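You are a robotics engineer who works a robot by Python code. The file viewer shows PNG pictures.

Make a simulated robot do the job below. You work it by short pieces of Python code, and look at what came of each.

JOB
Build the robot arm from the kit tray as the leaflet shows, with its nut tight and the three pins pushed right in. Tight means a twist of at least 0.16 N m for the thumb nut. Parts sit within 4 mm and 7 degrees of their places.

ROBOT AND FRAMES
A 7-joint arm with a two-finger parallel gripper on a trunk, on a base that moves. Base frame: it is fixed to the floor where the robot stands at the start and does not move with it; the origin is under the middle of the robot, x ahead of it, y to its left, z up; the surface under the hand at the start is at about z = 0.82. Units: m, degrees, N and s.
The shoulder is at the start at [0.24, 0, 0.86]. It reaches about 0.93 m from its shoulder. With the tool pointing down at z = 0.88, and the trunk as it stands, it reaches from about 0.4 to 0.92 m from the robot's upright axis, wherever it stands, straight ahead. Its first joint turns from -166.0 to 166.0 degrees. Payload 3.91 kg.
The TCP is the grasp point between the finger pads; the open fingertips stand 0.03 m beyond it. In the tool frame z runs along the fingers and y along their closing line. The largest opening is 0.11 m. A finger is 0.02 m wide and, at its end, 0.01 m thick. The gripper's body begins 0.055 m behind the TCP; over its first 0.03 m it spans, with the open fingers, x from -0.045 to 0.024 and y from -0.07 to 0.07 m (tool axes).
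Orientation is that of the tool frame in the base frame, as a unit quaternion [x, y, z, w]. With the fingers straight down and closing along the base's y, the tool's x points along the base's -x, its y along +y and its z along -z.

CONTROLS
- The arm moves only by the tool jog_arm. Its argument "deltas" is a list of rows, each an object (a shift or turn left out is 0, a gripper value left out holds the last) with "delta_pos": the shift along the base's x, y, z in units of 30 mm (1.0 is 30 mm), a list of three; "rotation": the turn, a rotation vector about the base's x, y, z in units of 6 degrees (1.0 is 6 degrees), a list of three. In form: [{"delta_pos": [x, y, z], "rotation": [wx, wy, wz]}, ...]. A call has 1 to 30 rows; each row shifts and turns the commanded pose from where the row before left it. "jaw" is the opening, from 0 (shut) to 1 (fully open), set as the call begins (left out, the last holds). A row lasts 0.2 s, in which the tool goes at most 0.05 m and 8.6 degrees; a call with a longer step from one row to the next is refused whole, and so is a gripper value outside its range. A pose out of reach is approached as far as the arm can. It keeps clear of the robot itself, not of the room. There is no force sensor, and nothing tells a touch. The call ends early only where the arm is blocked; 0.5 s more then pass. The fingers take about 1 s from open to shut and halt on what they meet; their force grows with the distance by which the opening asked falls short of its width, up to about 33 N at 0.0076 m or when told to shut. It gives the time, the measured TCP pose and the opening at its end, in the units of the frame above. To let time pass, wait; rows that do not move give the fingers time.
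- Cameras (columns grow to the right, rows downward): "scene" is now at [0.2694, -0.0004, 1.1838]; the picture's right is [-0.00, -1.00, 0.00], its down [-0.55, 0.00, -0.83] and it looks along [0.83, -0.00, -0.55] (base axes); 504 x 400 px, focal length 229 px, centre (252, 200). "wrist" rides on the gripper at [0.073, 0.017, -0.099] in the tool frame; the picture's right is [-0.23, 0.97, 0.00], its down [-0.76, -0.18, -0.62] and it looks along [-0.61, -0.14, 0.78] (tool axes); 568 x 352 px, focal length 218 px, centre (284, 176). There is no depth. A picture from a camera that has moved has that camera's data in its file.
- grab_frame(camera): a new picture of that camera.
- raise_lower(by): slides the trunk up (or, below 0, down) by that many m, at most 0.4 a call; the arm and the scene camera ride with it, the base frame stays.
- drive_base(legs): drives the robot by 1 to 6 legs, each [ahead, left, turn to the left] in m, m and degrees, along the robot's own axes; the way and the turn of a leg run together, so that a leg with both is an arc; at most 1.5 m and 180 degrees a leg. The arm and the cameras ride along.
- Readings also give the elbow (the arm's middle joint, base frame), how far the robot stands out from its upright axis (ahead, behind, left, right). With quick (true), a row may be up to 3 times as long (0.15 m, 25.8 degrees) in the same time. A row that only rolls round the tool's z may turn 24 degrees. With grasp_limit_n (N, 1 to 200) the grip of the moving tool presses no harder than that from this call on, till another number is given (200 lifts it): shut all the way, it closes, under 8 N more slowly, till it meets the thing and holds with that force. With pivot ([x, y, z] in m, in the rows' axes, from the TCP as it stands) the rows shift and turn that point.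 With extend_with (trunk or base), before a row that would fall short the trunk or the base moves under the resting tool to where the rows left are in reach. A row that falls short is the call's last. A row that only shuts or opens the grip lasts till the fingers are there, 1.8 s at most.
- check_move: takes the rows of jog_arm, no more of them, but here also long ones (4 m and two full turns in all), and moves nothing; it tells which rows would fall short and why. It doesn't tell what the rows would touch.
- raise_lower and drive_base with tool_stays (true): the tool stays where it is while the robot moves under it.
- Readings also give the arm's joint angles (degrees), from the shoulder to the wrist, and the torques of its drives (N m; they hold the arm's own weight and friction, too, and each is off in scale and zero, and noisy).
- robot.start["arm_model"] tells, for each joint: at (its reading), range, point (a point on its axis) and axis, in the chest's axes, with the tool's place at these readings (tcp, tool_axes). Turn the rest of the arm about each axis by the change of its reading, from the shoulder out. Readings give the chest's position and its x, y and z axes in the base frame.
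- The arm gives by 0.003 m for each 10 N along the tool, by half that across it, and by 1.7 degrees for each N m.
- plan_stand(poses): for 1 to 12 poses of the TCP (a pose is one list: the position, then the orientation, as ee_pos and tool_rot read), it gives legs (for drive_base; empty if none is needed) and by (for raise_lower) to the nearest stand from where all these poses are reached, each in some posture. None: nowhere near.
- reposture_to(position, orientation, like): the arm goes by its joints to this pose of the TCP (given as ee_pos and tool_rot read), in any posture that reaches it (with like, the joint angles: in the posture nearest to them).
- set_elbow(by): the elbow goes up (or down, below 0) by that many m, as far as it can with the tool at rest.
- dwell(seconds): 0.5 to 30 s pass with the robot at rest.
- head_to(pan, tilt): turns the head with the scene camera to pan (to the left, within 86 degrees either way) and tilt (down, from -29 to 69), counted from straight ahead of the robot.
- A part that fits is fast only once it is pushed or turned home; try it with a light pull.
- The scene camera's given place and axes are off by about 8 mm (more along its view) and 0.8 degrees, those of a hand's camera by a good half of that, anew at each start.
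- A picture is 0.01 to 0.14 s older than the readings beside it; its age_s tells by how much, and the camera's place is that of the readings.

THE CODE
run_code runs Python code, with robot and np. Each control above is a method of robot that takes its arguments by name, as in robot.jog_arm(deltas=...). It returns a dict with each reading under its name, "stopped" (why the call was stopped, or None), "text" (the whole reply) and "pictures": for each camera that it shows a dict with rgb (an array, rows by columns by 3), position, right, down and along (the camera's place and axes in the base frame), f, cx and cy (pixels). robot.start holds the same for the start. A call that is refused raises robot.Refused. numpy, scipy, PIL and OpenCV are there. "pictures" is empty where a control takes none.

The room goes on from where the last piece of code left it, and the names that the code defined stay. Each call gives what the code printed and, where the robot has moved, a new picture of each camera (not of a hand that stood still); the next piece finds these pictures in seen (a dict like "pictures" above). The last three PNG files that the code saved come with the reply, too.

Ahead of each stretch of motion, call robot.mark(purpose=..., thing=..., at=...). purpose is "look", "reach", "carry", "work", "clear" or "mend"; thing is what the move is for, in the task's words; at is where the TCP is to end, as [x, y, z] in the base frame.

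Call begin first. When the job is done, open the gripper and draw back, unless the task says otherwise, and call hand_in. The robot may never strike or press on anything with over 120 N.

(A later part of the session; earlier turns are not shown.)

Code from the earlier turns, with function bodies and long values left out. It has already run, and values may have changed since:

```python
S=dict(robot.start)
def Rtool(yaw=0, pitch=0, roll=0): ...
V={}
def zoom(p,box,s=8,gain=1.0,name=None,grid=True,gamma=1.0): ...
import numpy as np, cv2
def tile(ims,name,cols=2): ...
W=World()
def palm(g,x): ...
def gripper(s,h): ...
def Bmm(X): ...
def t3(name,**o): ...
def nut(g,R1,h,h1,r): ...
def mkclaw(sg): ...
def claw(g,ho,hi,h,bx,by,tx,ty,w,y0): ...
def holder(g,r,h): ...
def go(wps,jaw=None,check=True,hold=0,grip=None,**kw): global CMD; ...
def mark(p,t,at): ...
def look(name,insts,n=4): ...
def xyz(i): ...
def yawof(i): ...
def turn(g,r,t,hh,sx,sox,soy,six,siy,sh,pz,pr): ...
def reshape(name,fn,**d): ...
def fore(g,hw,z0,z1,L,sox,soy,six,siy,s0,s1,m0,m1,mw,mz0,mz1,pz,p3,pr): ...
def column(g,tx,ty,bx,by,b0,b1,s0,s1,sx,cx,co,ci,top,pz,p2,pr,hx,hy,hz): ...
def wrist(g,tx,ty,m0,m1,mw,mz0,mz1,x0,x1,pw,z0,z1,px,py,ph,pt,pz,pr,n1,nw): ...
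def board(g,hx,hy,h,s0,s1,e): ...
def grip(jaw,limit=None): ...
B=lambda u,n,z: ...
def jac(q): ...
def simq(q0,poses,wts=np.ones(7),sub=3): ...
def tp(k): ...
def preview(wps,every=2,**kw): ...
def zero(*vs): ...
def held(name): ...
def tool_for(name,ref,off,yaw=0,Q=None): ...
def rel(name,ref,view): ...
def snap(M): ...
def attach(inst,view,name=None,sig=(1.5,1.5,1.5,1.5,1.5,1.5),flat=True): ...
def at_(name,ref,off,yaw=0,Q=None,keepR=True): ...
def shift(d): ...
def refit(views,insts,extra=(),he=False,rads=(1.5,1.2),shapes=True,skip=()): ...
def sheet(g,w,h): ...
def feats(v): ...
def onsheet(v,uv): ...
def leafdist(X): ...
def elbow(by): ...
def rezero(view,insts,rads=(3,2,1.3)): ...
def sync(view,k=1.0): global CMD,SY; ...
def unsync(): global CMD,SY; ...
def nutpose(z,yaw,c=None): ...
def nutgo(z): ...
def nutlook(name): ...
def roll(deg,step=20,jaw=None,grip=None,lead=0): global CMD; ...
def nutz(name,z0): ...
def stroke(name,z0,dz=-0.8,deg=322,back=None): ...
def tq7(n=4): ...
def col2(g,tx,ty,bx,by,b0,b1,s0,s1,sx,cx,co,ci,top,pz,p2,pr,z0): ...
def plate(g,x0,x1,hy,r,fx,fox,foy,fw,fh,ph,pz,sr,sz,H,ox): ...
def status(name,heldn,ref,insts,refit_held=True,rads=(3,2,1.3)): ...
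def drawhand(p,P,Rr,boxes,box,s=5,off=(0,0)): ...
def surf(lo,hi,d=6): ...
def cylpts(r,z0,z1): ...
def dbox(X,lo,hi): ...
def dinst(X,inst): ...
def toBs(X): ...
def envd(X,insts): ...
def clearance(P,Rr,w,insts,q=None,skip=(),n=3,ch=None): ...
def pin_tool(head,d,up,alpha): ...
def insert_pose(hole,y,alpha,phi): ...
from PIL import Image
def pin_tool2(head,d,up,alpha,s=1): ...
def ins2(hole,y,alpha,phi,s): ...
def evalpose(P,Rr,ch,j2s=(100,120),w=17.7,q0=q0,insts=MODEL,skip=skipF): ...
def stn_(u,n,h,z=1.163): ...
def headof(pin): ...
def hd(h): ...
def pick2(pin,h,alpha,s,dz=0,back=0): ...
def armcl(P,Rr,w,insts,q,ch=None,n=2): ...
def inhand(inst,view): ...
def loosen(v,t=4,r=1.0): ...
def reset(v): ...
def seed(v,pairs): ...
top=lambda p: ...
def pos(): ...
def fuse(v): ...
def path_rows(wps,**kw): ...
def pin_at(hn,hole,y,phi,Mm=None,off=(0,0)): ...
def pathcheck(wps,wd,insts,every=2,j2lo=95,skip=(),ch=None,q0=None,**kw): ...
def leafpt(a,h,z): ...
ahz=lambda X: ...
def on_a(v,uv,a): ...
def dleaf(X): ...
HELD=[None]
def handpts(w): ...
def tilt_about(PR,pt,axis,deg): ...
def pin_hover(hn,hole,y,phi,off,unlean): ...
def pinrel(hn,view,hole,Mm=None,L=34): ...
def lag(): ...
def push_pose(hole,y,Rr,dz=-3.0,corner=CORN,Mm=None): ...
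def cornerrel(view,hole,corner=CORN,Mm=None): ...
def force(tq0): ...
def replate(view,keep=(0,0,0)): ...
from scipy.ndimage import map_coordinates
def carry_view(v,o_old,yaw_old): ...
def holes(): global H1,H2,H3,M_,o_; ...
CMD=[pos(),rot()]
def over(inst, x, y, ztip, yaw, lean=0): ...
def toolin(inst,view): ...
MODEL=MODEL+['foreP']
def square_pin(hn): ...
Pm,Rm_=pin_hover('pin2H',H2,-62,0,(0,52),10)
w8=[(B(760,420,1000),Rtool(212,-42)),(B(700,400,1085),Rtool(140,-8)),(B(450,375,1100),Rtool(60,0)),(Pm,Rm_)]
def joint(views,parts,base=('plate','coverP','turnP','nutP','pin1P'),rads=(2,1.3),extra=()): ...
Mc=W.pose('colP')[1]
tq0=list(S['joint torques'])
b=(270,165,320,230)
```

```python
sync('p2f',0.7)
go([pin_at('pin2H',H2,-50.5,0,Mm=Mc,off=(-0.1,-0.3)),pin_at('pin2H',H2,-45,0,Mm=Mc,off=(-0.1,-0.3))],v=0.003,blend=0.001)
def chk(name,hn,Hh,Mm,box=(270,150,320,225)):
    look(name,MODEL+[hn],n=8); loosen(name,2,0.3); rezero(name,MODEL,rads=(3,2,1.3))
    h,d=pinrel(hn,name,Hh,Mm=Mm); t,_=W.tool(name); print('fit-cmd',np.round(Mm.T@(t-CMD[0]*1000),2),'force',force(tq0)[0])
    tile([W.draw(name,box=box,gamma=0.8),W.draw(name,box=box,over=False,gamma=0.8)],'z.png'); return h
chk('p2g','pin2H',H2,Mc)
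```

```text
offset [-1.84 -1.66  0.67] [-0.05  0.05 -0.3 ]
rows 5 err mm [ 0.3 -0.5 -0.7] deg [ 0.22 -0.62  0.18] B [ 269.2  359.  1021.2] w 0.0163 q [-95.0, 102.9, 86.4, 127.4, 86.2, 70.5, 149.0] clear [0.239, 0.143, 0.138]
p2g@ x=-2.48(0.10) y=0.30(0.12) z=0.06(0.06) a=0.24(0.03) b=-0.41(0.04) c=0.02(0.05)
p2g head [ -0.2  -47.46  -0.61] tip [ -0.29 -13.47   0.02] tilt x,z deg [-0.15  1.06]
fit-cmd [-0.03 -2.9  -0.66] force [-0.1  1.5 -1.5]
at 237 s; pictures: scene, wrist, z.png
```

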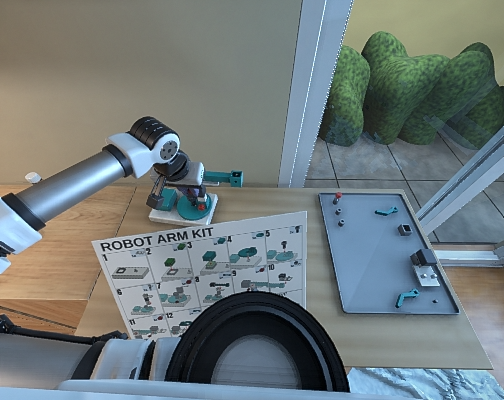

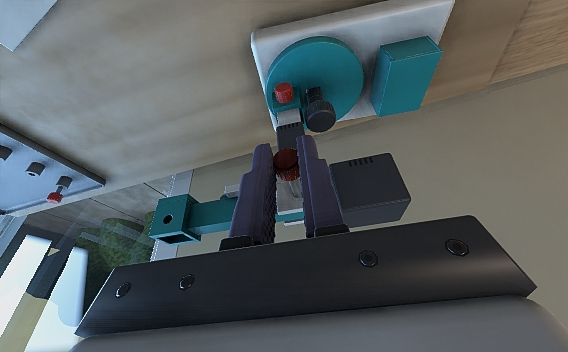

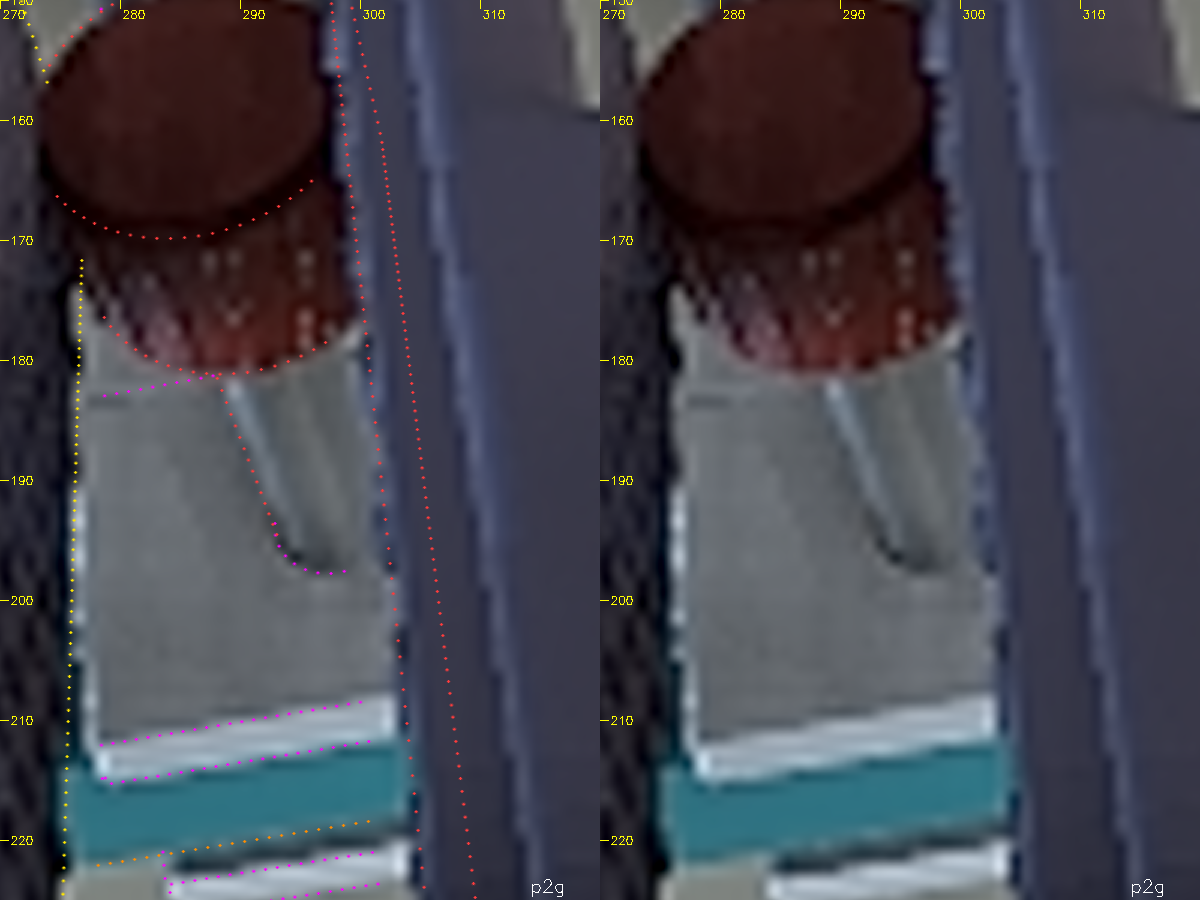

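```python
def sub(v,insts,rads=(3,2,1.3)):
    sv={k:W.p[v+'@'+k] for k in 'xyzabc'}; W.fit([(v,i) for i in insts],[v+'@'],rads=rads,verbose=False)
    t,M=W.tool(v); out=np.round([W.p[v+'@'+k] for k in 'xyzabc'],2)
    for k in sv: W.p[v+'@'+k]=sv[k]
    return out
for v in ('p2e','p2f','p2g'):
    print(v,'base',sub(v,['plate','coverP']),'turn',sub(v,['turnP','nutP','pin1P']),'top',sub(v,['colP','foreP']))
# table plane: warp one picture on the other with the fitted poses, to see if the bench agrees
def tableview(v,us,ns,z=816):
    X=np.array([B(u,n,z)*1000 for n in ns for u in us]); uv=W.project(v,X)
    return map_coordinates(V[v]['f32'].mean(2),[uv[:,1],uv[:,0]],order=1).reshape(len(ns),len(us))
us=np.arange(380,760,1.0); ns=np.arange(230,560,1.0)
A_=[tableview(v,us,ns) for v in ('p2e','p2f','p2g')]
Image.fromarray(np.clip(np.dstack([A_[1],A_[2],A_[2]])[::-1]*1.5,0,255).astype(np.uint8)).resize((1140,990)).save('z.png')
def shiftof(a,b):
    w_=np.eye(2,3,dtype=np.float32); cc,w_=cv2.findTransformECC(a.astype(np.float32),b.astype(np.float32),w_,cv2.MOTION_TRANSLATION); return np.round(w_[:,2],2),round(cc,3)
sl=(slice(20,90),slice(90,220))
print(shiftof(A_[0][sl],A_[1][sl]),shiftof(A_[1][sl],A_[2][sl]))
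```

```text
p2e base [-1.23 -0.    0.79  0.25  0.54  0.08] turn [-2.21  0.6   0.86  0.12  0.12  0.13] top [-1.88  0.76  0.88  0.09  0.09  0.03]
p2f base [-0.23  0.7   0.48  0.27  0.46  0.08] turn [-1.6   1.27  0.62  0.11 -0.09  0.18] top [-1.01  1.48  0.78  0.03  0.12 -0.  ]
p2g base [-0.22  0.32  0.24  0.22  0.3   0.08] turn [-1.35  0.75  0.53  0.08 -0.16  0.22] top [-2.55 -0.14  0.06  0.35 -0.44  0.24]
(array([-6.37,  1.74], dtype=float32), 0.986) (array([-6.91,  7.49], dtype=float32), 0.972)
at 237 s; pictures: z.png
```

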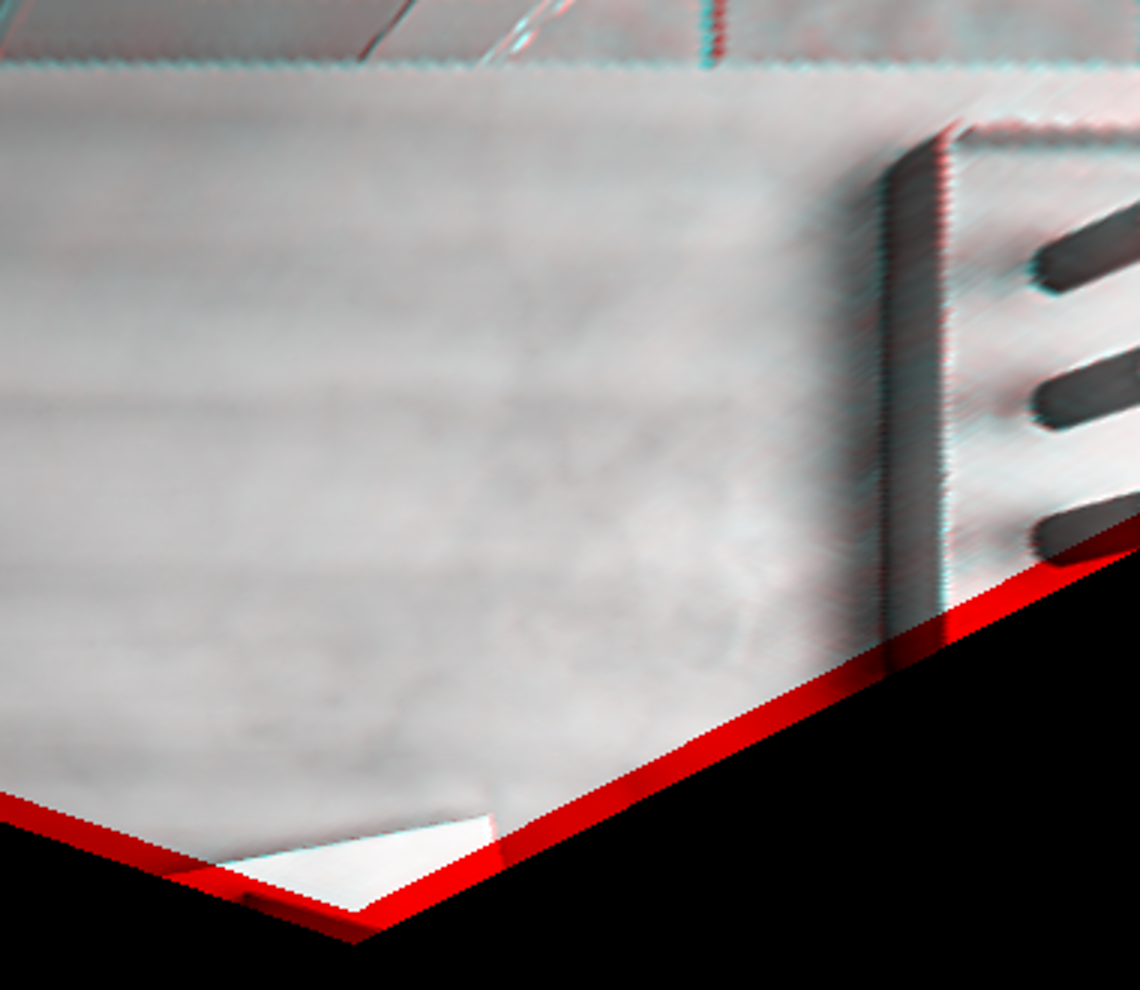

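```python
def topfit(v,insts=('colP','foreP')):
    loosen(v,3,1.0); W.fit([(v,i) for i in insts],[v+'@'],rads=(2,1.3),verbose=False)
for v in ('p2e','p2f','p2g'):
    topfit(v); pinrel('pin2H',v,H2,Mm=Mc,L=32)
ims=[zoom(V[v],(284,178,308,208),s=22,gain=1.6,grid=True) for v in ('p2e','p2f','p2g')]+[zoom(V[v],(284,178,308,208),s=22,gain=1.6,grid=True) for v in ('p2c','p1g','p1h')]
tile(ims,'z.png',cols=3)
```

```text
p2e head [  0.21 -56.36   1.39] tip [  0.39 -24.36   1.42] tilt x,z deg [0.33 0.06]
p2f head [  0.12 -52.71  -1.44] tip [  0.31 -20.71  -1.44] tilt x,z deg [ 0.33 -0.  ]
p2g head [  0.17 -47.71  -0.77] tip [ -0.07 -15.72  -0.01] tilt x,z deg [-0.43  1.37]
at 237 s; pictures: z.png
```

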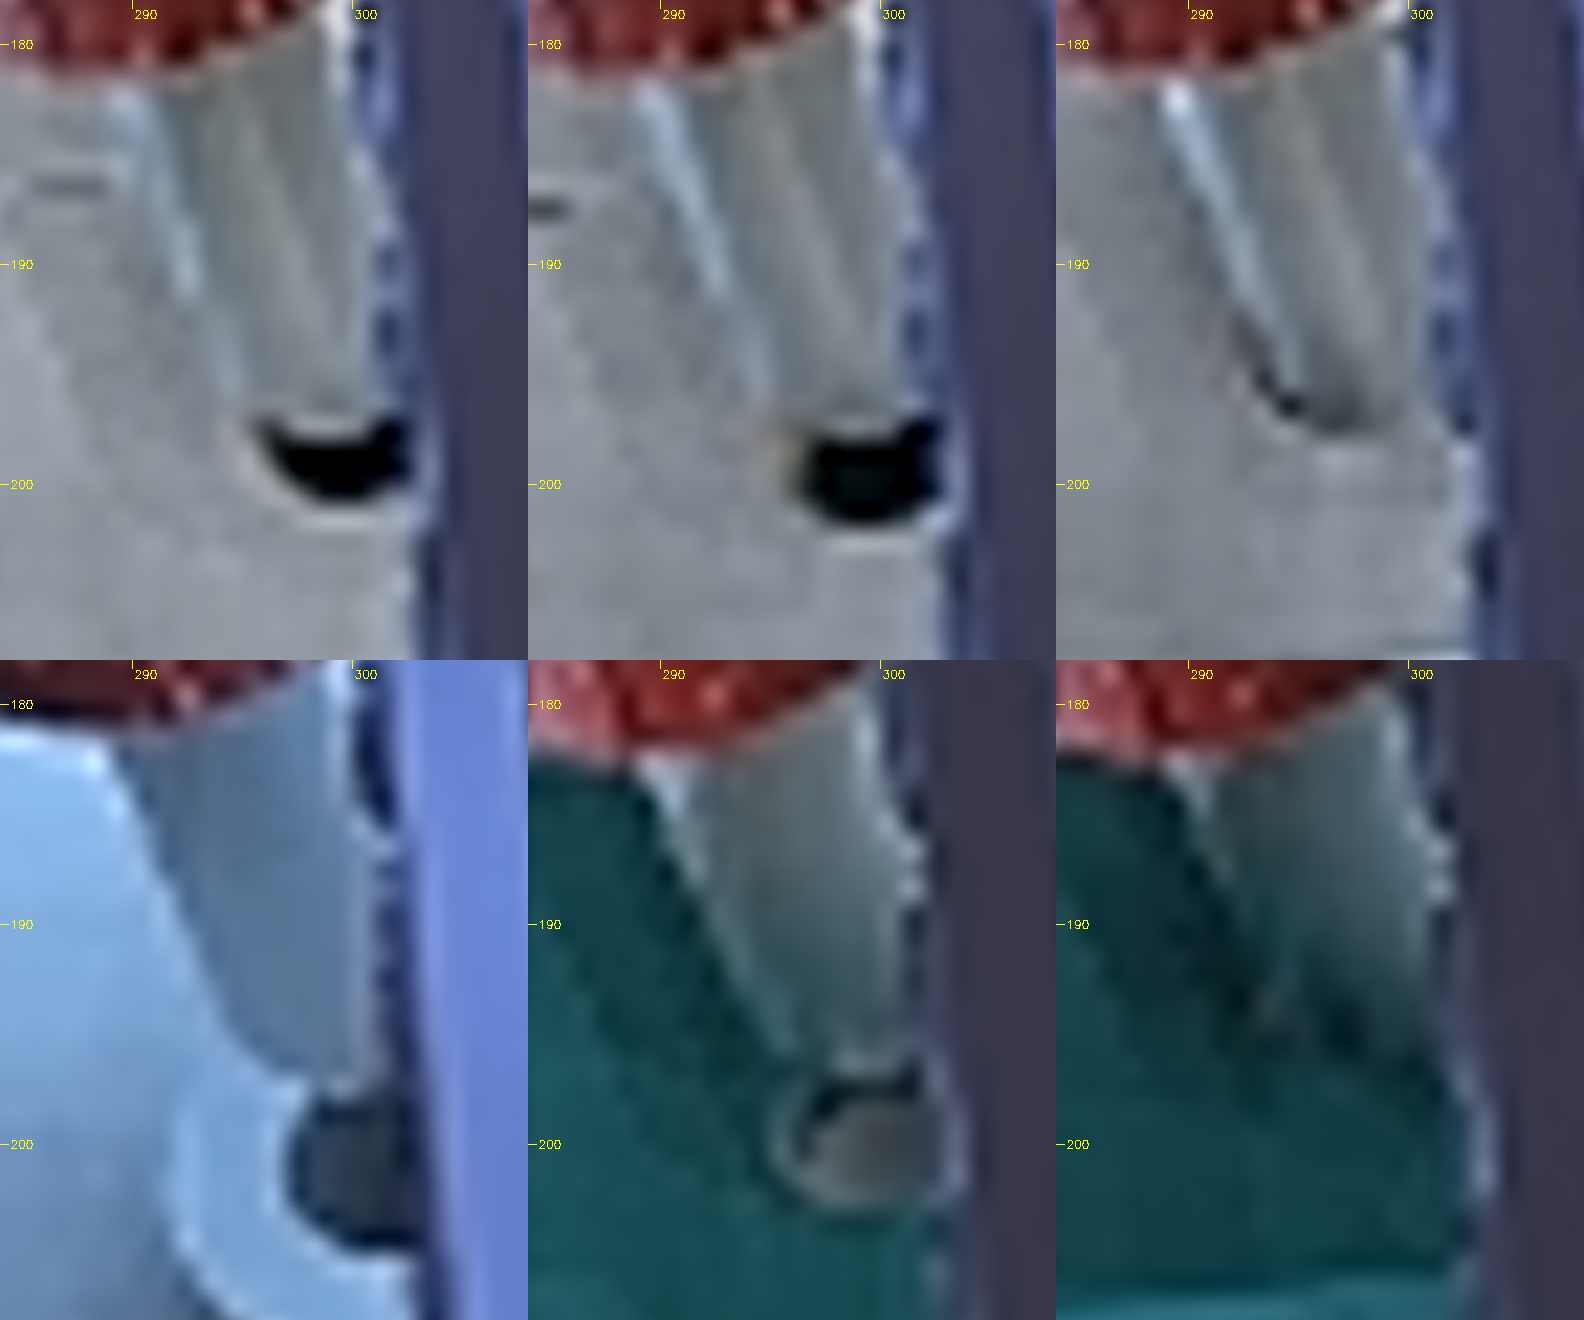

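```python
mark('mend','pin 2',pin_at('pin2H',H2,-43,0,Mm=Mc)[0])
go([shift(Mc@[0.7,-2.5,0.2]),shift(Mc@[0.7,3.0,0.2])],v=0.0022,blend=0.0005)
def chk(name,hn,Hh,Mm,box=(270,150,320,225),top=('colP','foreP')):
    look(name,MODEL+[hn],n=8); loosen(name,2,0.3); rezero(name,MODEL,rads=(3,2,1.3)); b_=sub(name,['plate','coverP']); topfit(name,top); t_=np.array([W.p[name+'@'+k] for k in 'xyzabc'])
    print('base',b_,'top',np.round(t_,2))
    h,d=pinrel(hn,name,Hh,Mm=Mm,L=33); t,_=W.tool(name); print('fit-cmd',np.round(Mm.T@(t-CMD[0]*1000),2),'force',force(tq0)[0])
    tile([W.draw(name,box=box,gamma=0.8),W.draw(name,box=box,over=False,gamma=0.8)],'z.png'); return h
chk('p2h','pin2H',H2,Mc)
```

```text
rows 6 err mm [ 1.8  0.5 -0.2] deg [ 0.09 -0.53  0.17] B [ 269.9  363.8 1021.9] w 0.0163 q [-94.5, 103.0, 86.4, 127.0, 86.1, 70.6, 149.0] clear [0.238, 0.144, 0.141]
p2h@ x=-4.51(0.12) y=-0.18(0.12) z=-0.79(0.06) a=0.49(0.03) b=-0.50(0.04) c=-0.15(0.05)
base [-1.82  0.53  0.13  0.2   0.33  0.03] top [-6.13 -1.24 -0.98  0.63 -0.87  0.49]
p2h head [  0.47 -47.01  -0.85] tip [  0.1  -14.03   0.05] tilt x,z deg [-0.63  1.57]
fit-cmd [ 0.17 -5.66 -1.28] force [-0.6  2.4  0.3]
at 239 s; pictures: scene, wrist, z.png
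```

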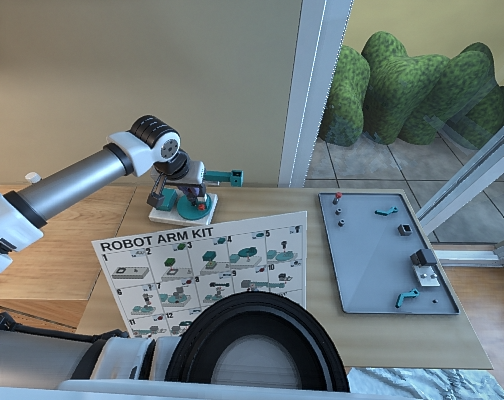

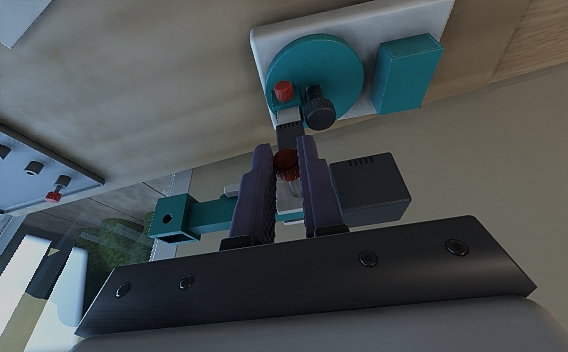

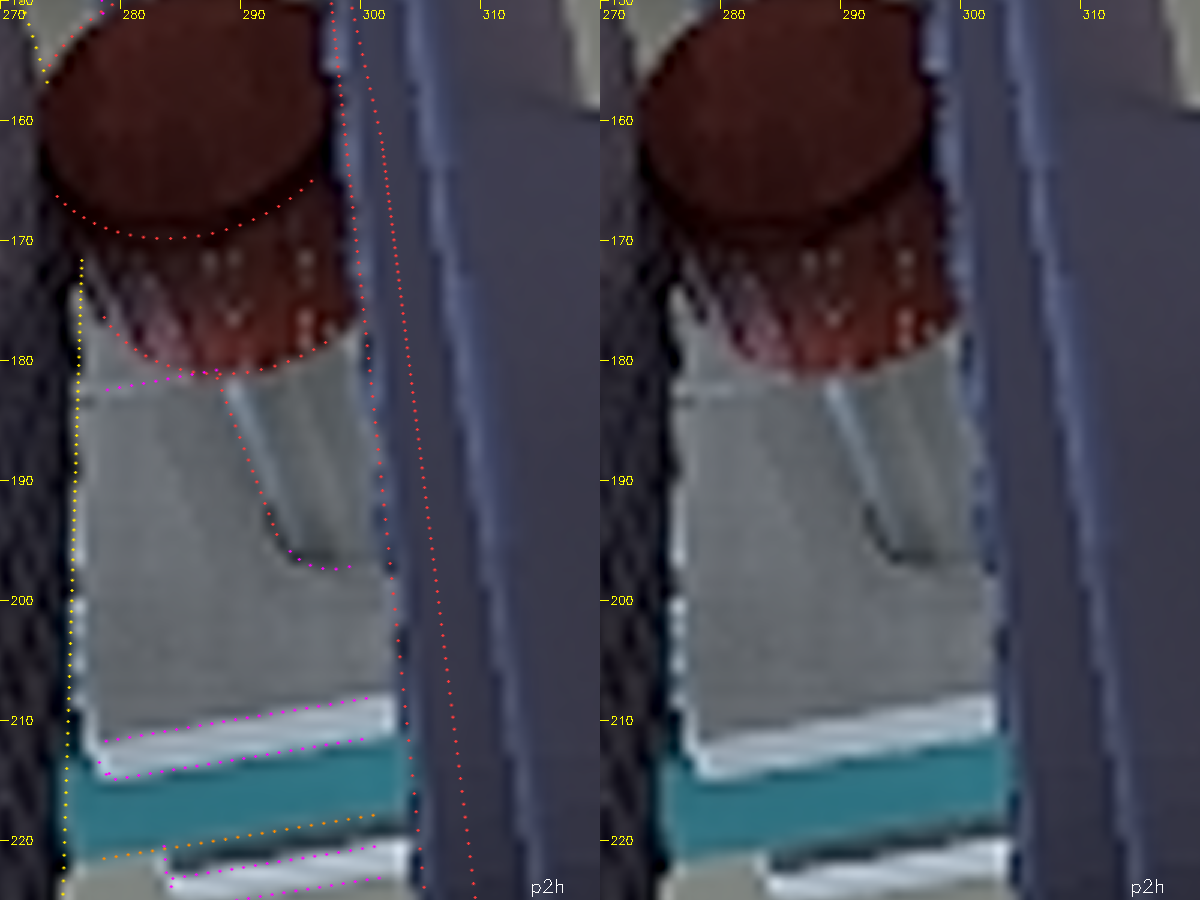

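```python
go([shift(Mc@[0,-7.5,0])],v=0.004)
chk('p2i','pin2H',H2,Mc)
def prof(v,p0,p1,half=4,n=25):
    # mean brightness across a line from p0 to p1 (pixels)
    p0=np.array(p0,float);p1=np.array(p1,float); t=(p1-p0)/np.linalg.norm(p1-p0); nn=np.array([t[1],-t[0]]); s=np.arange(-half,half+.01,.25)
    P=p0+np.linspace(0,1,n)[:,None,None]*(p1-p0)+s[None,:,None]*nn
    return s,np.stack([map_coordinates(V[v]['f32'][...,c],[P[...,1],P[...,0]],order=3).mean(0) for c in range(3)],1)
def shaft_profile(v,inst,l0,l1,half=6.5):
    o,Q=W.pose(inst,v); c=W.cam(v)[0]; d=-Q[:,2]; ls=np.linspace(l0,l1,21); s=np.arange(-half,half+.01,.2)
    side=np.cross(d,o+d*ls.mean()-c); side/=np.linalg.norm(side)
    X=o+ls[:,None,None]*d+s[None,:,None]*side; uv=W.project(v,X.reshape(-1,3))
    if uv[-1,0]<uv[-len(s),0]: s=-s
    return s,map_coordinates(V[v]['f32'].mean(2),[uv[:,1],uv[:,0]],order=3).reshape(len(ls),-1).mean(0)
im=np.full((700,1300,3),255,np.uint8)
for i,(v,inst,l0,l1,col) in enumerate((('p2a','pin3',7,14,(255,0,0)),('f3','pin2',7,14,(0,150,0)),('p1b','pin3',6,13,(200,120,0)),('p2c','pin2H',10,18,(0,0,255)),('p2c','pin2H',20,29,(0,180,255)),('p1d','pin1H',20,29,(200,0,200)),('p1g','pin1H',20,29,(0,0,0)))):
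    s,y=shaft_profile(v,inst,l0,l1); pts=np.c_[650+s*95,690-y*4].astype(np.int32); cv2.polylines(im,[pts],False,col,2); cv2.putText(im,f'{v} {inst} {l0}',(10,20+18*i),0,0.5,col,1)
for x in range(-6,7): cv2.line(im,(650+x*95,0),(650+x*95,700),(200,200,200),1); cv2.putText(im,str(x),(652+x*95,690),0,0.5,(0,0,0),1)
Image.fromarray(im).save('z2.png')
```

```text
rows 4 err mm [ 1.5 -1.1 -0.6] deg [ 0.07 -0.41  0.17] B [ 270.5  355.3 1021.5] w 0.0163 q [-95.4, 103.0, 86.2, 128.0, 86.0, 70.6, 148.9] clear [0.241, 0.143, 0.135]
p2i@ x=1.18(0.13) y=2.52(0.13) z=1.13(0.07) a=-0.29(0.03) b=0.63(0.05) c=0.22(0.05)
base [ 0.36  0.96 -0.35  0.29  0.41  0.07] top [ 2.27  2.23  1.05 -0.39  1.06  0.87]
p2i head [  0.54 -46.31   0.27] tip [ -0.09 -13.31  -0.13] tilt x,z deg [-1.1 -0.7]
fit-cmd [0.27 3.49 0.6 ] force [ 0.2 -0.3  2.9]
at 240 s; pictures: scene, wrist, z.png, z2.png
```

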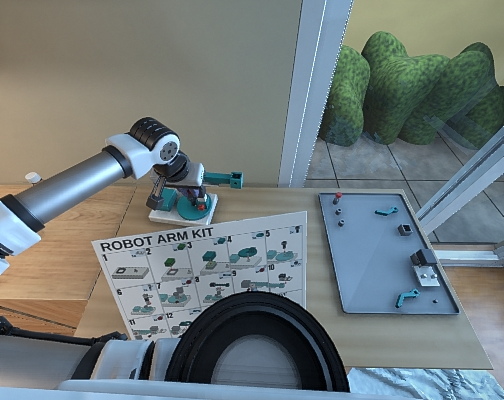

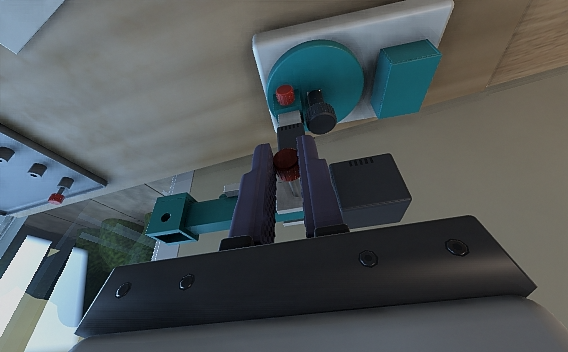

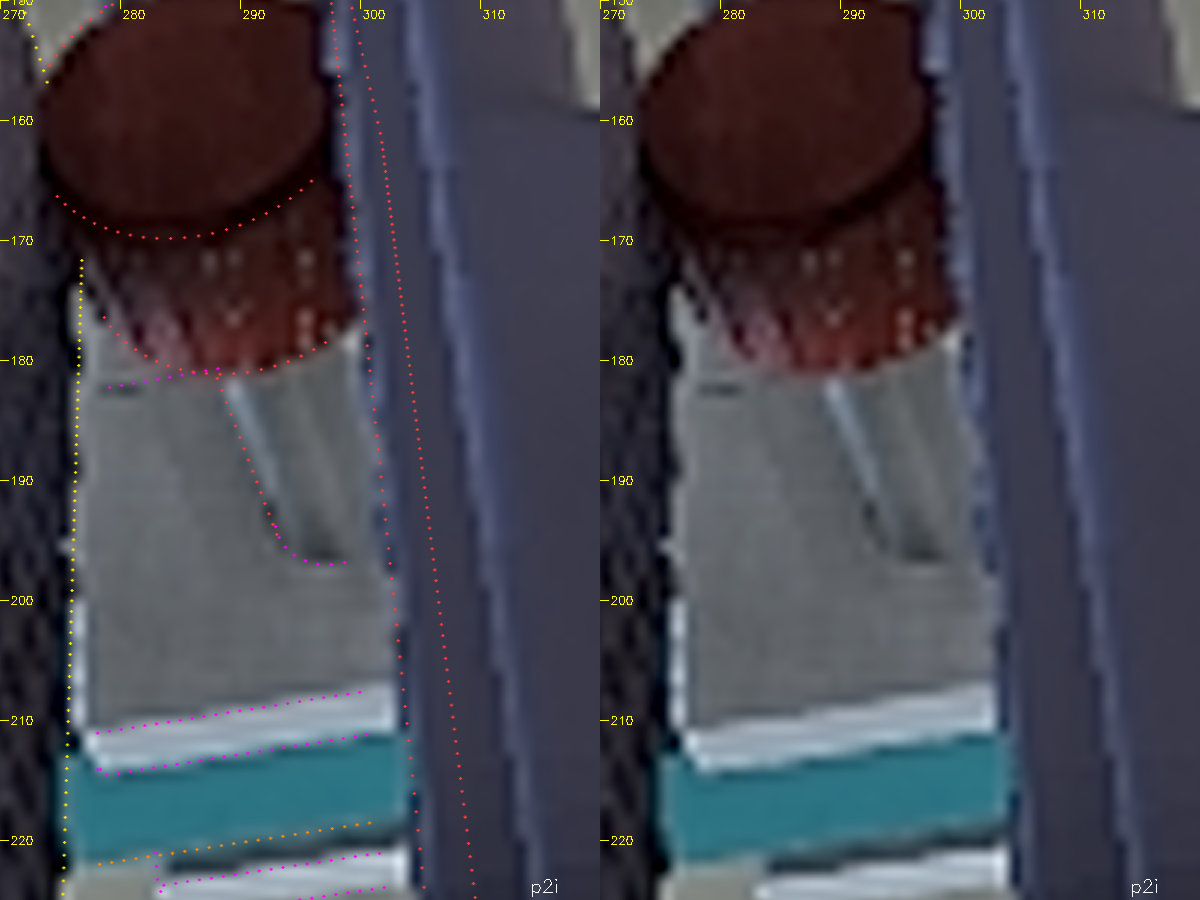

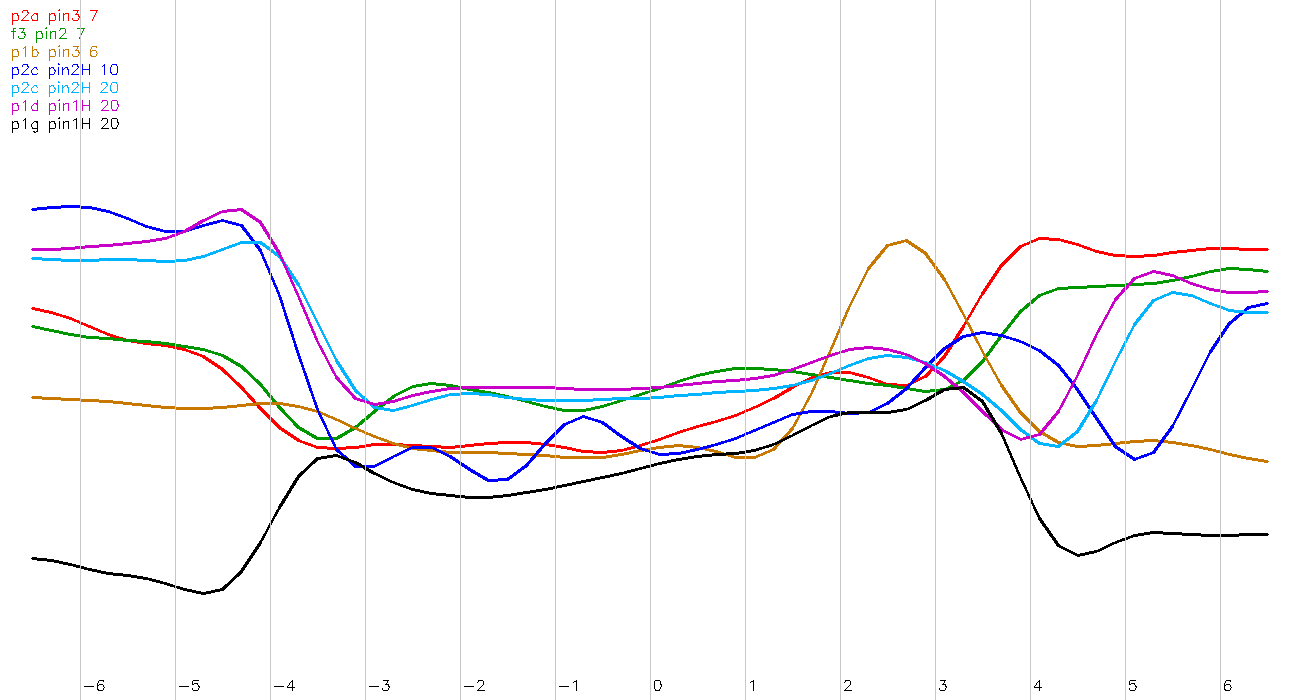

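```python
mark('work','pin 2',pin_at('pin2H',H2,-22,0,Mm=Mc)[0])
go([shift(Mc@[-0.3,11.0,0])],v=0.003,hold=1)
chk('p2j','pin2H',H2,Mc); print(S['joint torques'],tq0)
```

```text
rows 7 err mm [ 1.5 -1.1 -0.9] deg [ 0.09 -0.53  0.17] B [ 271.3  366.3 1021.2] w 0.0163 q [-93.8, 103.0, 86.6, 126.5, 86.2, 70.6, 148.7] clear [0.235, 0.143, 0.144]
p2j@ x=-3.34(0.11) y=1.05(0.12) z=-0.15(0.06) a=0.08(0.03) b=-0.46(0.05) c=0.36(0.05)
base [-1.68  0.38  0.23  0.28  0.34  0.01] top [-4.72 -0.22 -0.51  0.19 -0.93  1.26]
p2j head [  0.85 -41.68  -1.  ] tip [-0.01 -8.7  -0.14] tilt x,z deg [-1.49  1.49]
fit-cmd [ 0.96 -3.79 -1.4 ] force [0.  2.  0.1]
[0.23, 12.79, -9.51, -1.17, 0.39, -0.43, 0.11] [0.05, 13.4, -8.99, -0.83, 0.2, -0.06, 0.2]
at 241 s; pictures: scene, wrist, z.png
```

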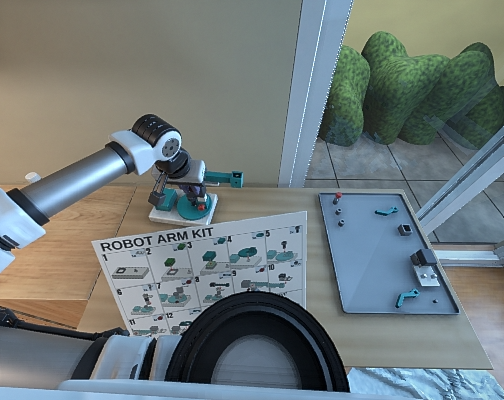

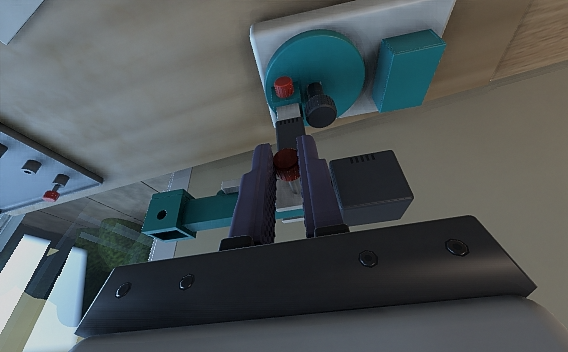

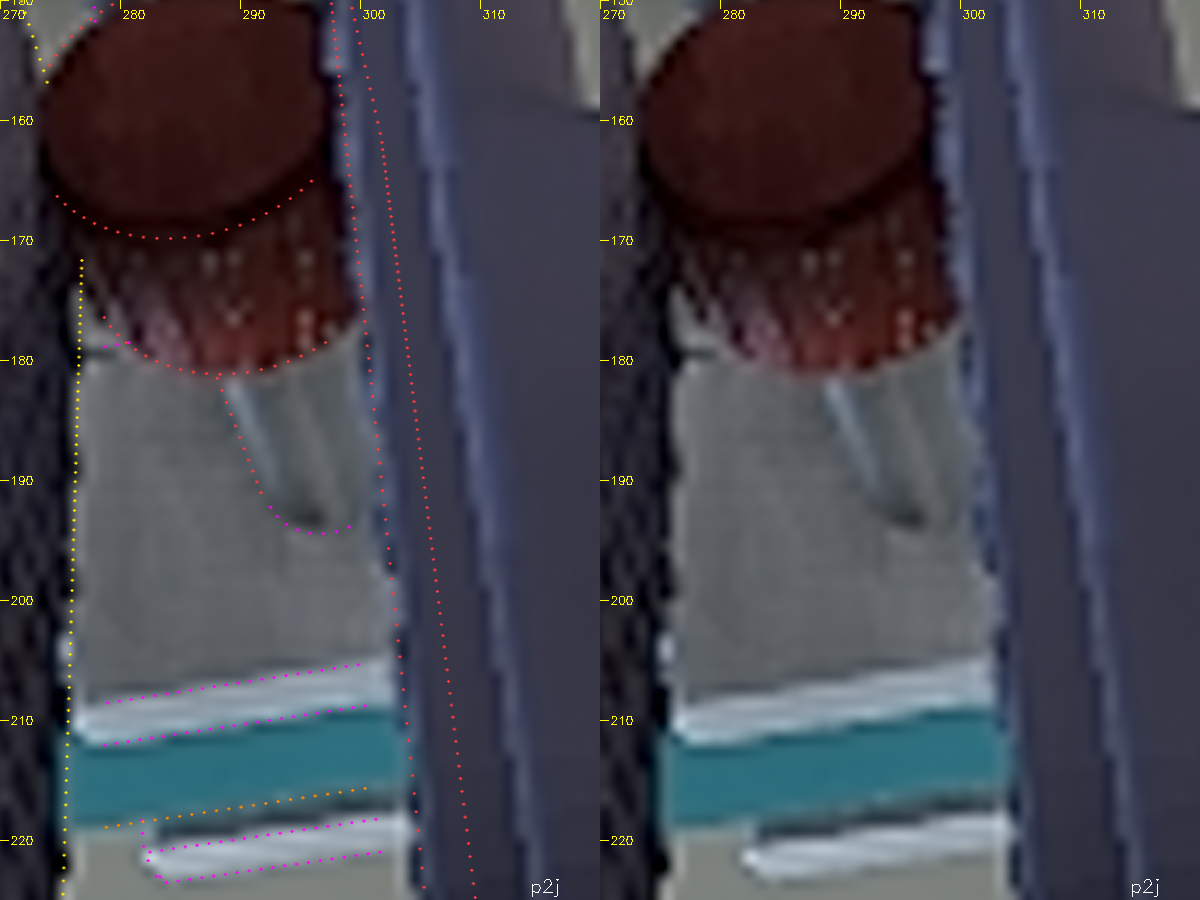

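```python
go([shift(Mc@[0,7.0,0.2])],v=0.003)
h=chk('p2k','pin2H',H2,Mc)
if h[1]>-37.5:
    go([shift(Mc@[0,8.0,0])],v=0.003)
    h=chk('p2l','pin2H',H2,Mc)
```

```text
rows 4 err mm [ 0.1 -1.4 -1.3] deg [ 0.11 -0.64  0.17] B [ 271.6  371.9 1021. ] w 0.0163 q [-92.8, 102.9, 86.9, 125.5, 86.4, 70.5, 148.8] clear [0.23, 0.143, 0.15]
p2k@ x=-2.03(0.09) y=1.22(0.10) z=-0.31(0.05) a=-0.00(0.03) b=-0.39(0.04) c=0.44(0.05)
base [-0.64  0.51 -0.23  0.22  0.31  0.03] top [-2.49 -0.3  -0.53  0.21 -0.63  1.33]
p2k head [  0.49 -34.17  -1.04] tip [-0.37 -1.19 -0.29] tilt x,z deg [-1.49  1.29]
fit-cmd [ 0.65 -3.2  -1.57] force [-0.3  1.4 -0.6]
rows 5 err mm [ 0.7 -0.3 -0.3] deg [ 0.21 -0.51  0.19] B [ 271.5  380.9 1022.1] w 0.0163 q [-91.4, 103.0, 87.2, 124.0, 86.3, 70.6, 148.9] clear [0.225, 0.145, 0.158]
p2l@ x=-2.56(0.11) y=0.75(0.09) z=-0.63(0.06) a=0.14(0.03) b=-0.30(0.05) c=-0.01(0.04)
base [-0.84 -0.14 -0.59  0.3   0.28  0.1 ] top [-2.92 -1.04 -0.06  0.78  0.44  1.09]
p2l head [  0.36 -26.55  -0.31] tip [-0.35  6.44 -0.1 ] tilt x,z deg [-1.24  0.36]
fit-cmd [ 0.83 -3.19 -0.53] force [-0.3  1.6  0.6]
at 244 s; pictures: scene, wrist, z.png
```

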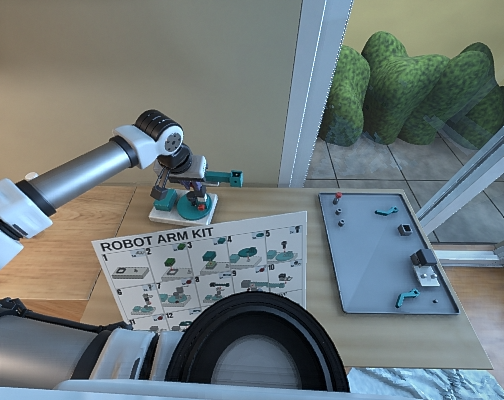

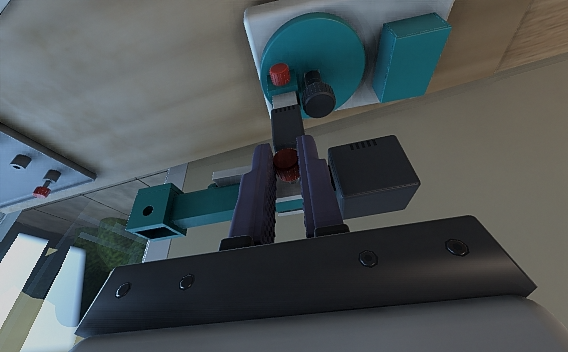

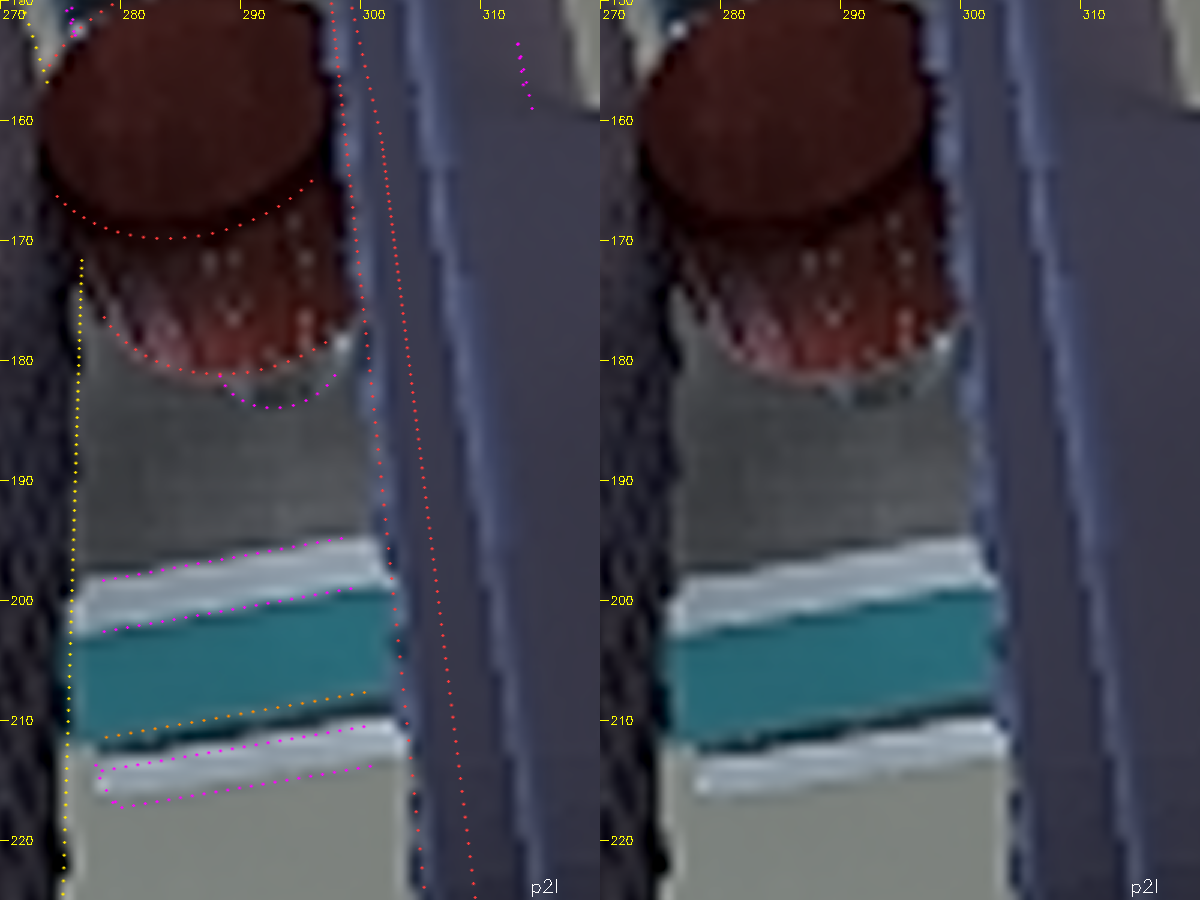

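```python
go([shift(Mc@[0,6.0,0])],v=0.003)
h=chk('p2m','pin2H',H2,Mc)
```

```text
rows 4 err mm [ 0.2 -0.2 -0.7] deg [ 0.07 -0.28  0.04] B [ 271.8  386.4 1021.7] w 0.0163 q [-90.4, 103.1, 87.3, 123.1, 86.1, 70.9, 148.9] clear [0.222, 0.146, 0.164]
p2m@ x=-2.36(0.12) y=0.33(0.09) z=-0.50(0.06) a=0.18(0.03) b=-0.33(0.06) c=0.24(0.04)
base [-0.73 -0.32 -0.61  0.34  0.25  0.27] top [-3.73 -0.29 -1.08  0.   -0.79  0.89]
p2m head [  0.61 -21.69  -1.1 ] tip [ 0.06 11.3  -0.52] tilt x,z deg [-0.95  1.02]
fit-cmd [ 0.51 -4.61 -1.55] force [0.1 3.1 2.8]
at 245 s; pictures: scene, wrist, z.png
```

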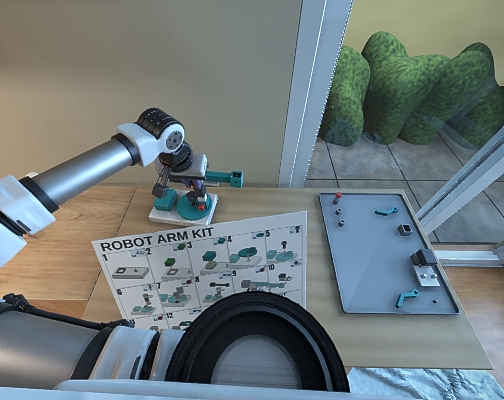

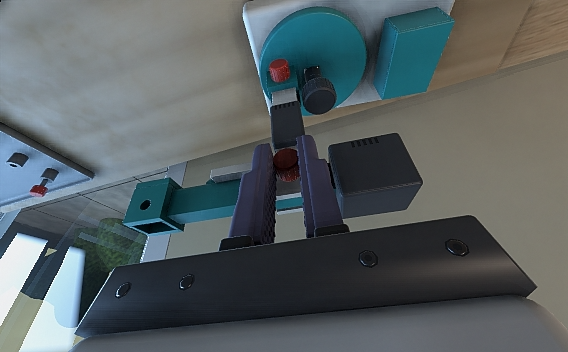

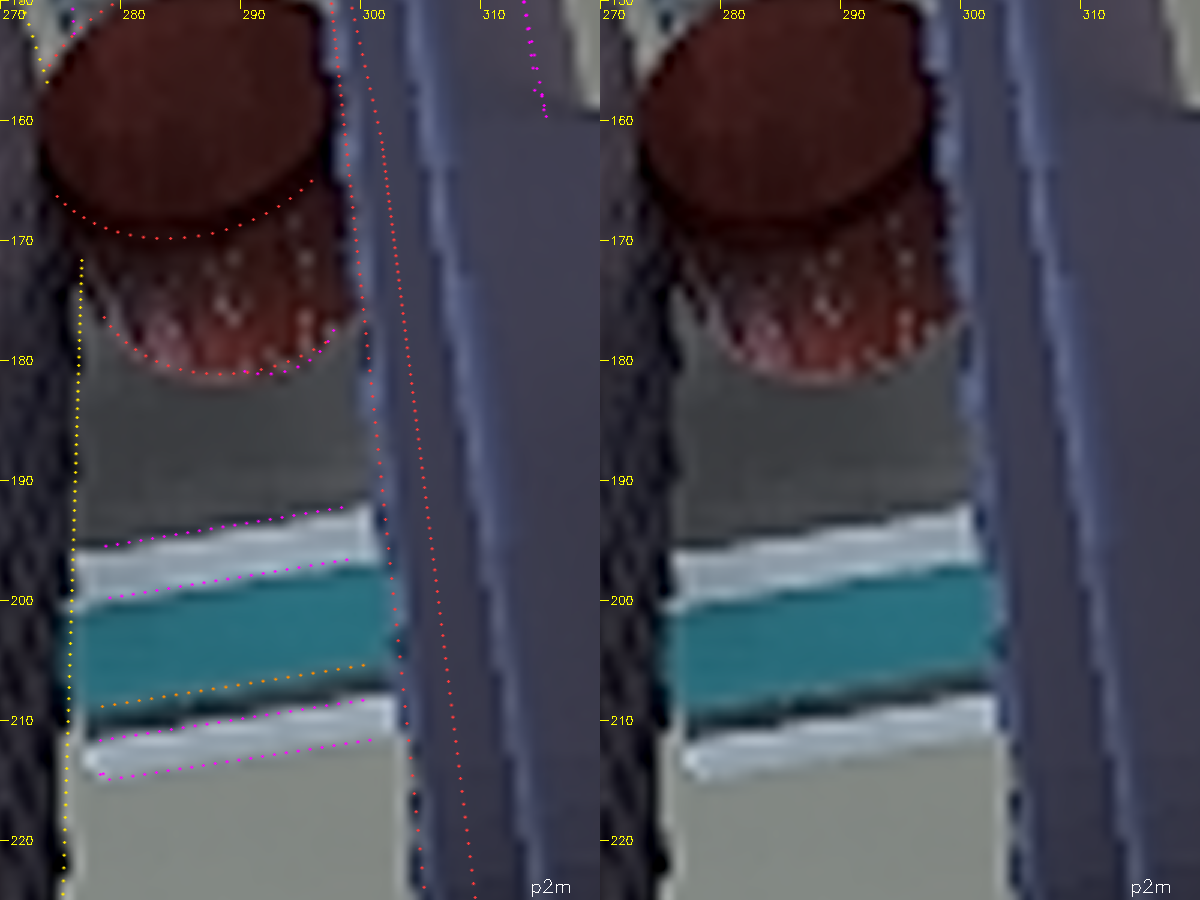

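```python
o_p,Q_p=W.pose('pin2H','p2m'); oc,Mc_=W.pose('colP')
W.place('pin2P','pin',np.array([0,-21.7,137.4]),0,parent='colP',R0=np.array([[1,0,0],[0,0,-1.],[0,1,0]]),sig=(0.3,8,0.3,0.01,0.01,0.01))
HELD[0]=None; MODEL=MODEL+['pin2P']
mark('clear','pin 2',CMD[0]+np.array([0,0,.04]))
go([shift(Mc@[0,-3.0,0])],jaw=0.27,hold=2,nmin=1)
unsync()
Ps,Rs=over('colP',0,-7.5,137.4+4.8,180)
Pa=CMD[0]+np.array([0,0,.042])-0.002*Mc[:,1]
w9=[(Pa,CMD[1]),(Ps+np.array([0,0,.030]),Rs),(Ps+np.array([0,0,.012]),Rs)]
rows=pathcheck(w9,68,MODEL,every=1,j2lo=98,w=8,v=0.025,blend=0.02); print(len(rows),robot.check_move(deltas=rows[:30])['text'])
```

```text
rows 3 err mm [ 1.2 -1.3 -1.4] deg [ 0.07 -0.28  0.04] B [ 272.9  383.9 1021. ] w 0.0297 q [-90.7, 103.1, 87.2, 123.4, 86.1, 70.9, 148.8] clear [0.223, 0.146, 0.162]
0 [271, 384, 1035] [-91, 104, 86, 123, 84, 72, 150] 111 | low [-90, 98, 83, 123, 88, 78, 149] 0.0 [(0, 'fing', 'foreP'), (17, 'fing', 'colP')]
1 [271, 384, 1056] [-91, 105, 83, 122, 81, 74, 149] 128 | low [-90, 98, 79, 122, 86, 81, 149] 0.0 [(5, 'fing', 'foreP'), (22, 'fing', 'colP')]
2 [271, 385, 1064] [-90, 107, 82, 121, 80, 75, 144] 136 | low [-89, 98, 78, 121, 85, 83, 143] 0.0 [(13, 'fing', 'foreP'), (27, 'fing', 'colP')]
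3 [271, 388, 1064] [-89, 108, 83, 120, 80, 75, 137] 140 | low [-88, 98, 78, 121, 86, 85, 135] 0.0 [(13, 'fing', 'foreP'), (25, 'fing', 'colP')]
4 [272, 390, 1065] [-88, 109, 84, 119, 79, 76, 129] 144 | low [-86, 98, 78, 120, 86, 87, 128] 0.0 [(14, 'fing', 'foreP'), (25, 'fing', 'colP')]
5 [272, 393, 1065] [-87, 110, 85, 118, 78, 76, 122] 145 | low [-85, 98, 78, 118, 86, 89, 120] 0.0 [(15, 'fing', 'foreP'), (24, 'fing', 'colP')]
6 [272, 396, 1065] [-86, 111, 86, 117, 77, 77, 115] 137 | low [-84, 98, 78, 117, 85, 90, 112] 0.0 [(17, 'fing', 'foreP'), (24, 'fing', 'colP')]
7 [272, 399, 1066] [-84, 112, 87, 116, 76, 78, 108] 129 | low [-82, 98, 78, 116, 85, 92, 105] 0.0 [(19, 'fing', 'foreP'), (23, 'fing', 'colP')]
8 [273, 401, 1066] [-83, 113, 88, 114, 74, 78, 101] 121 | low [-81, 98, 78, 114, 84, 93, 98] 0.0 [(21, 'fing', 'foreP'), (22, 'fing', 'colP')]
9 [273, 404, 1066] [-82, 114, 89, 113, 73, 79, 94] 113 | low [-80, 98, 78, 113, 84, 94, 91] 0.0 [(22, 'fing', 'colP'), (22, 'fing', 'foreP')]
10 [273, 407, 1066] [-81, 115, 90, 111, 71, 79, 88] 105 | low [-79, 98, 79, 111, 83, 95, 84] 0.0 [(22, 'fing', 'colP'), (24, 'fing', 'foreP')]
11 [273, 409, 1067] [-80, 115, 91, 109, 69, 80, 81] 98 | low [-78, 98, 79, 110, 82, 96, 77] 0.0 [(22, 'fing', 'colP'), (25, 'fing', 'foreP')]
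12 [274, 412, 1067] [-79, 116, 92, 108, 67, 80, 75] 90 | low [-77, 98, 79, 108, 81, 97, 70] 0.0 [(22, 'fing', 'colP'), (26, 'fing', 'foreP')]
13 [274, 415, 1066] [-78, 116, 93, 106, 66, 80, 69] 83 | low [-76, 98, 79, 106, 80, 98, 63] 0.0 [(23, 'fing', 'colP'), (23, 'fing', 'foreP')]
14 [274, 415, 1055] [-77, 116, 94, 106, 66, 79, 67] 82 | low [-77, 98, 81, 107, 80, 96, 62] 0.0 [(15, 'fing', 'colP'), (16, 'fing', 'pin2P')]
15 [274, 415, 1049] [-77, 115, 95, 107, 67, 79, 67] 82 | low [-77, 98, 82, 107, 80, 95, 62] 0.0 [(11, 'fing', 'pin2P'), (12, 'fing', 'colP')]
16 every row is in reach
at 246 s; pictures: scene, wrist
```

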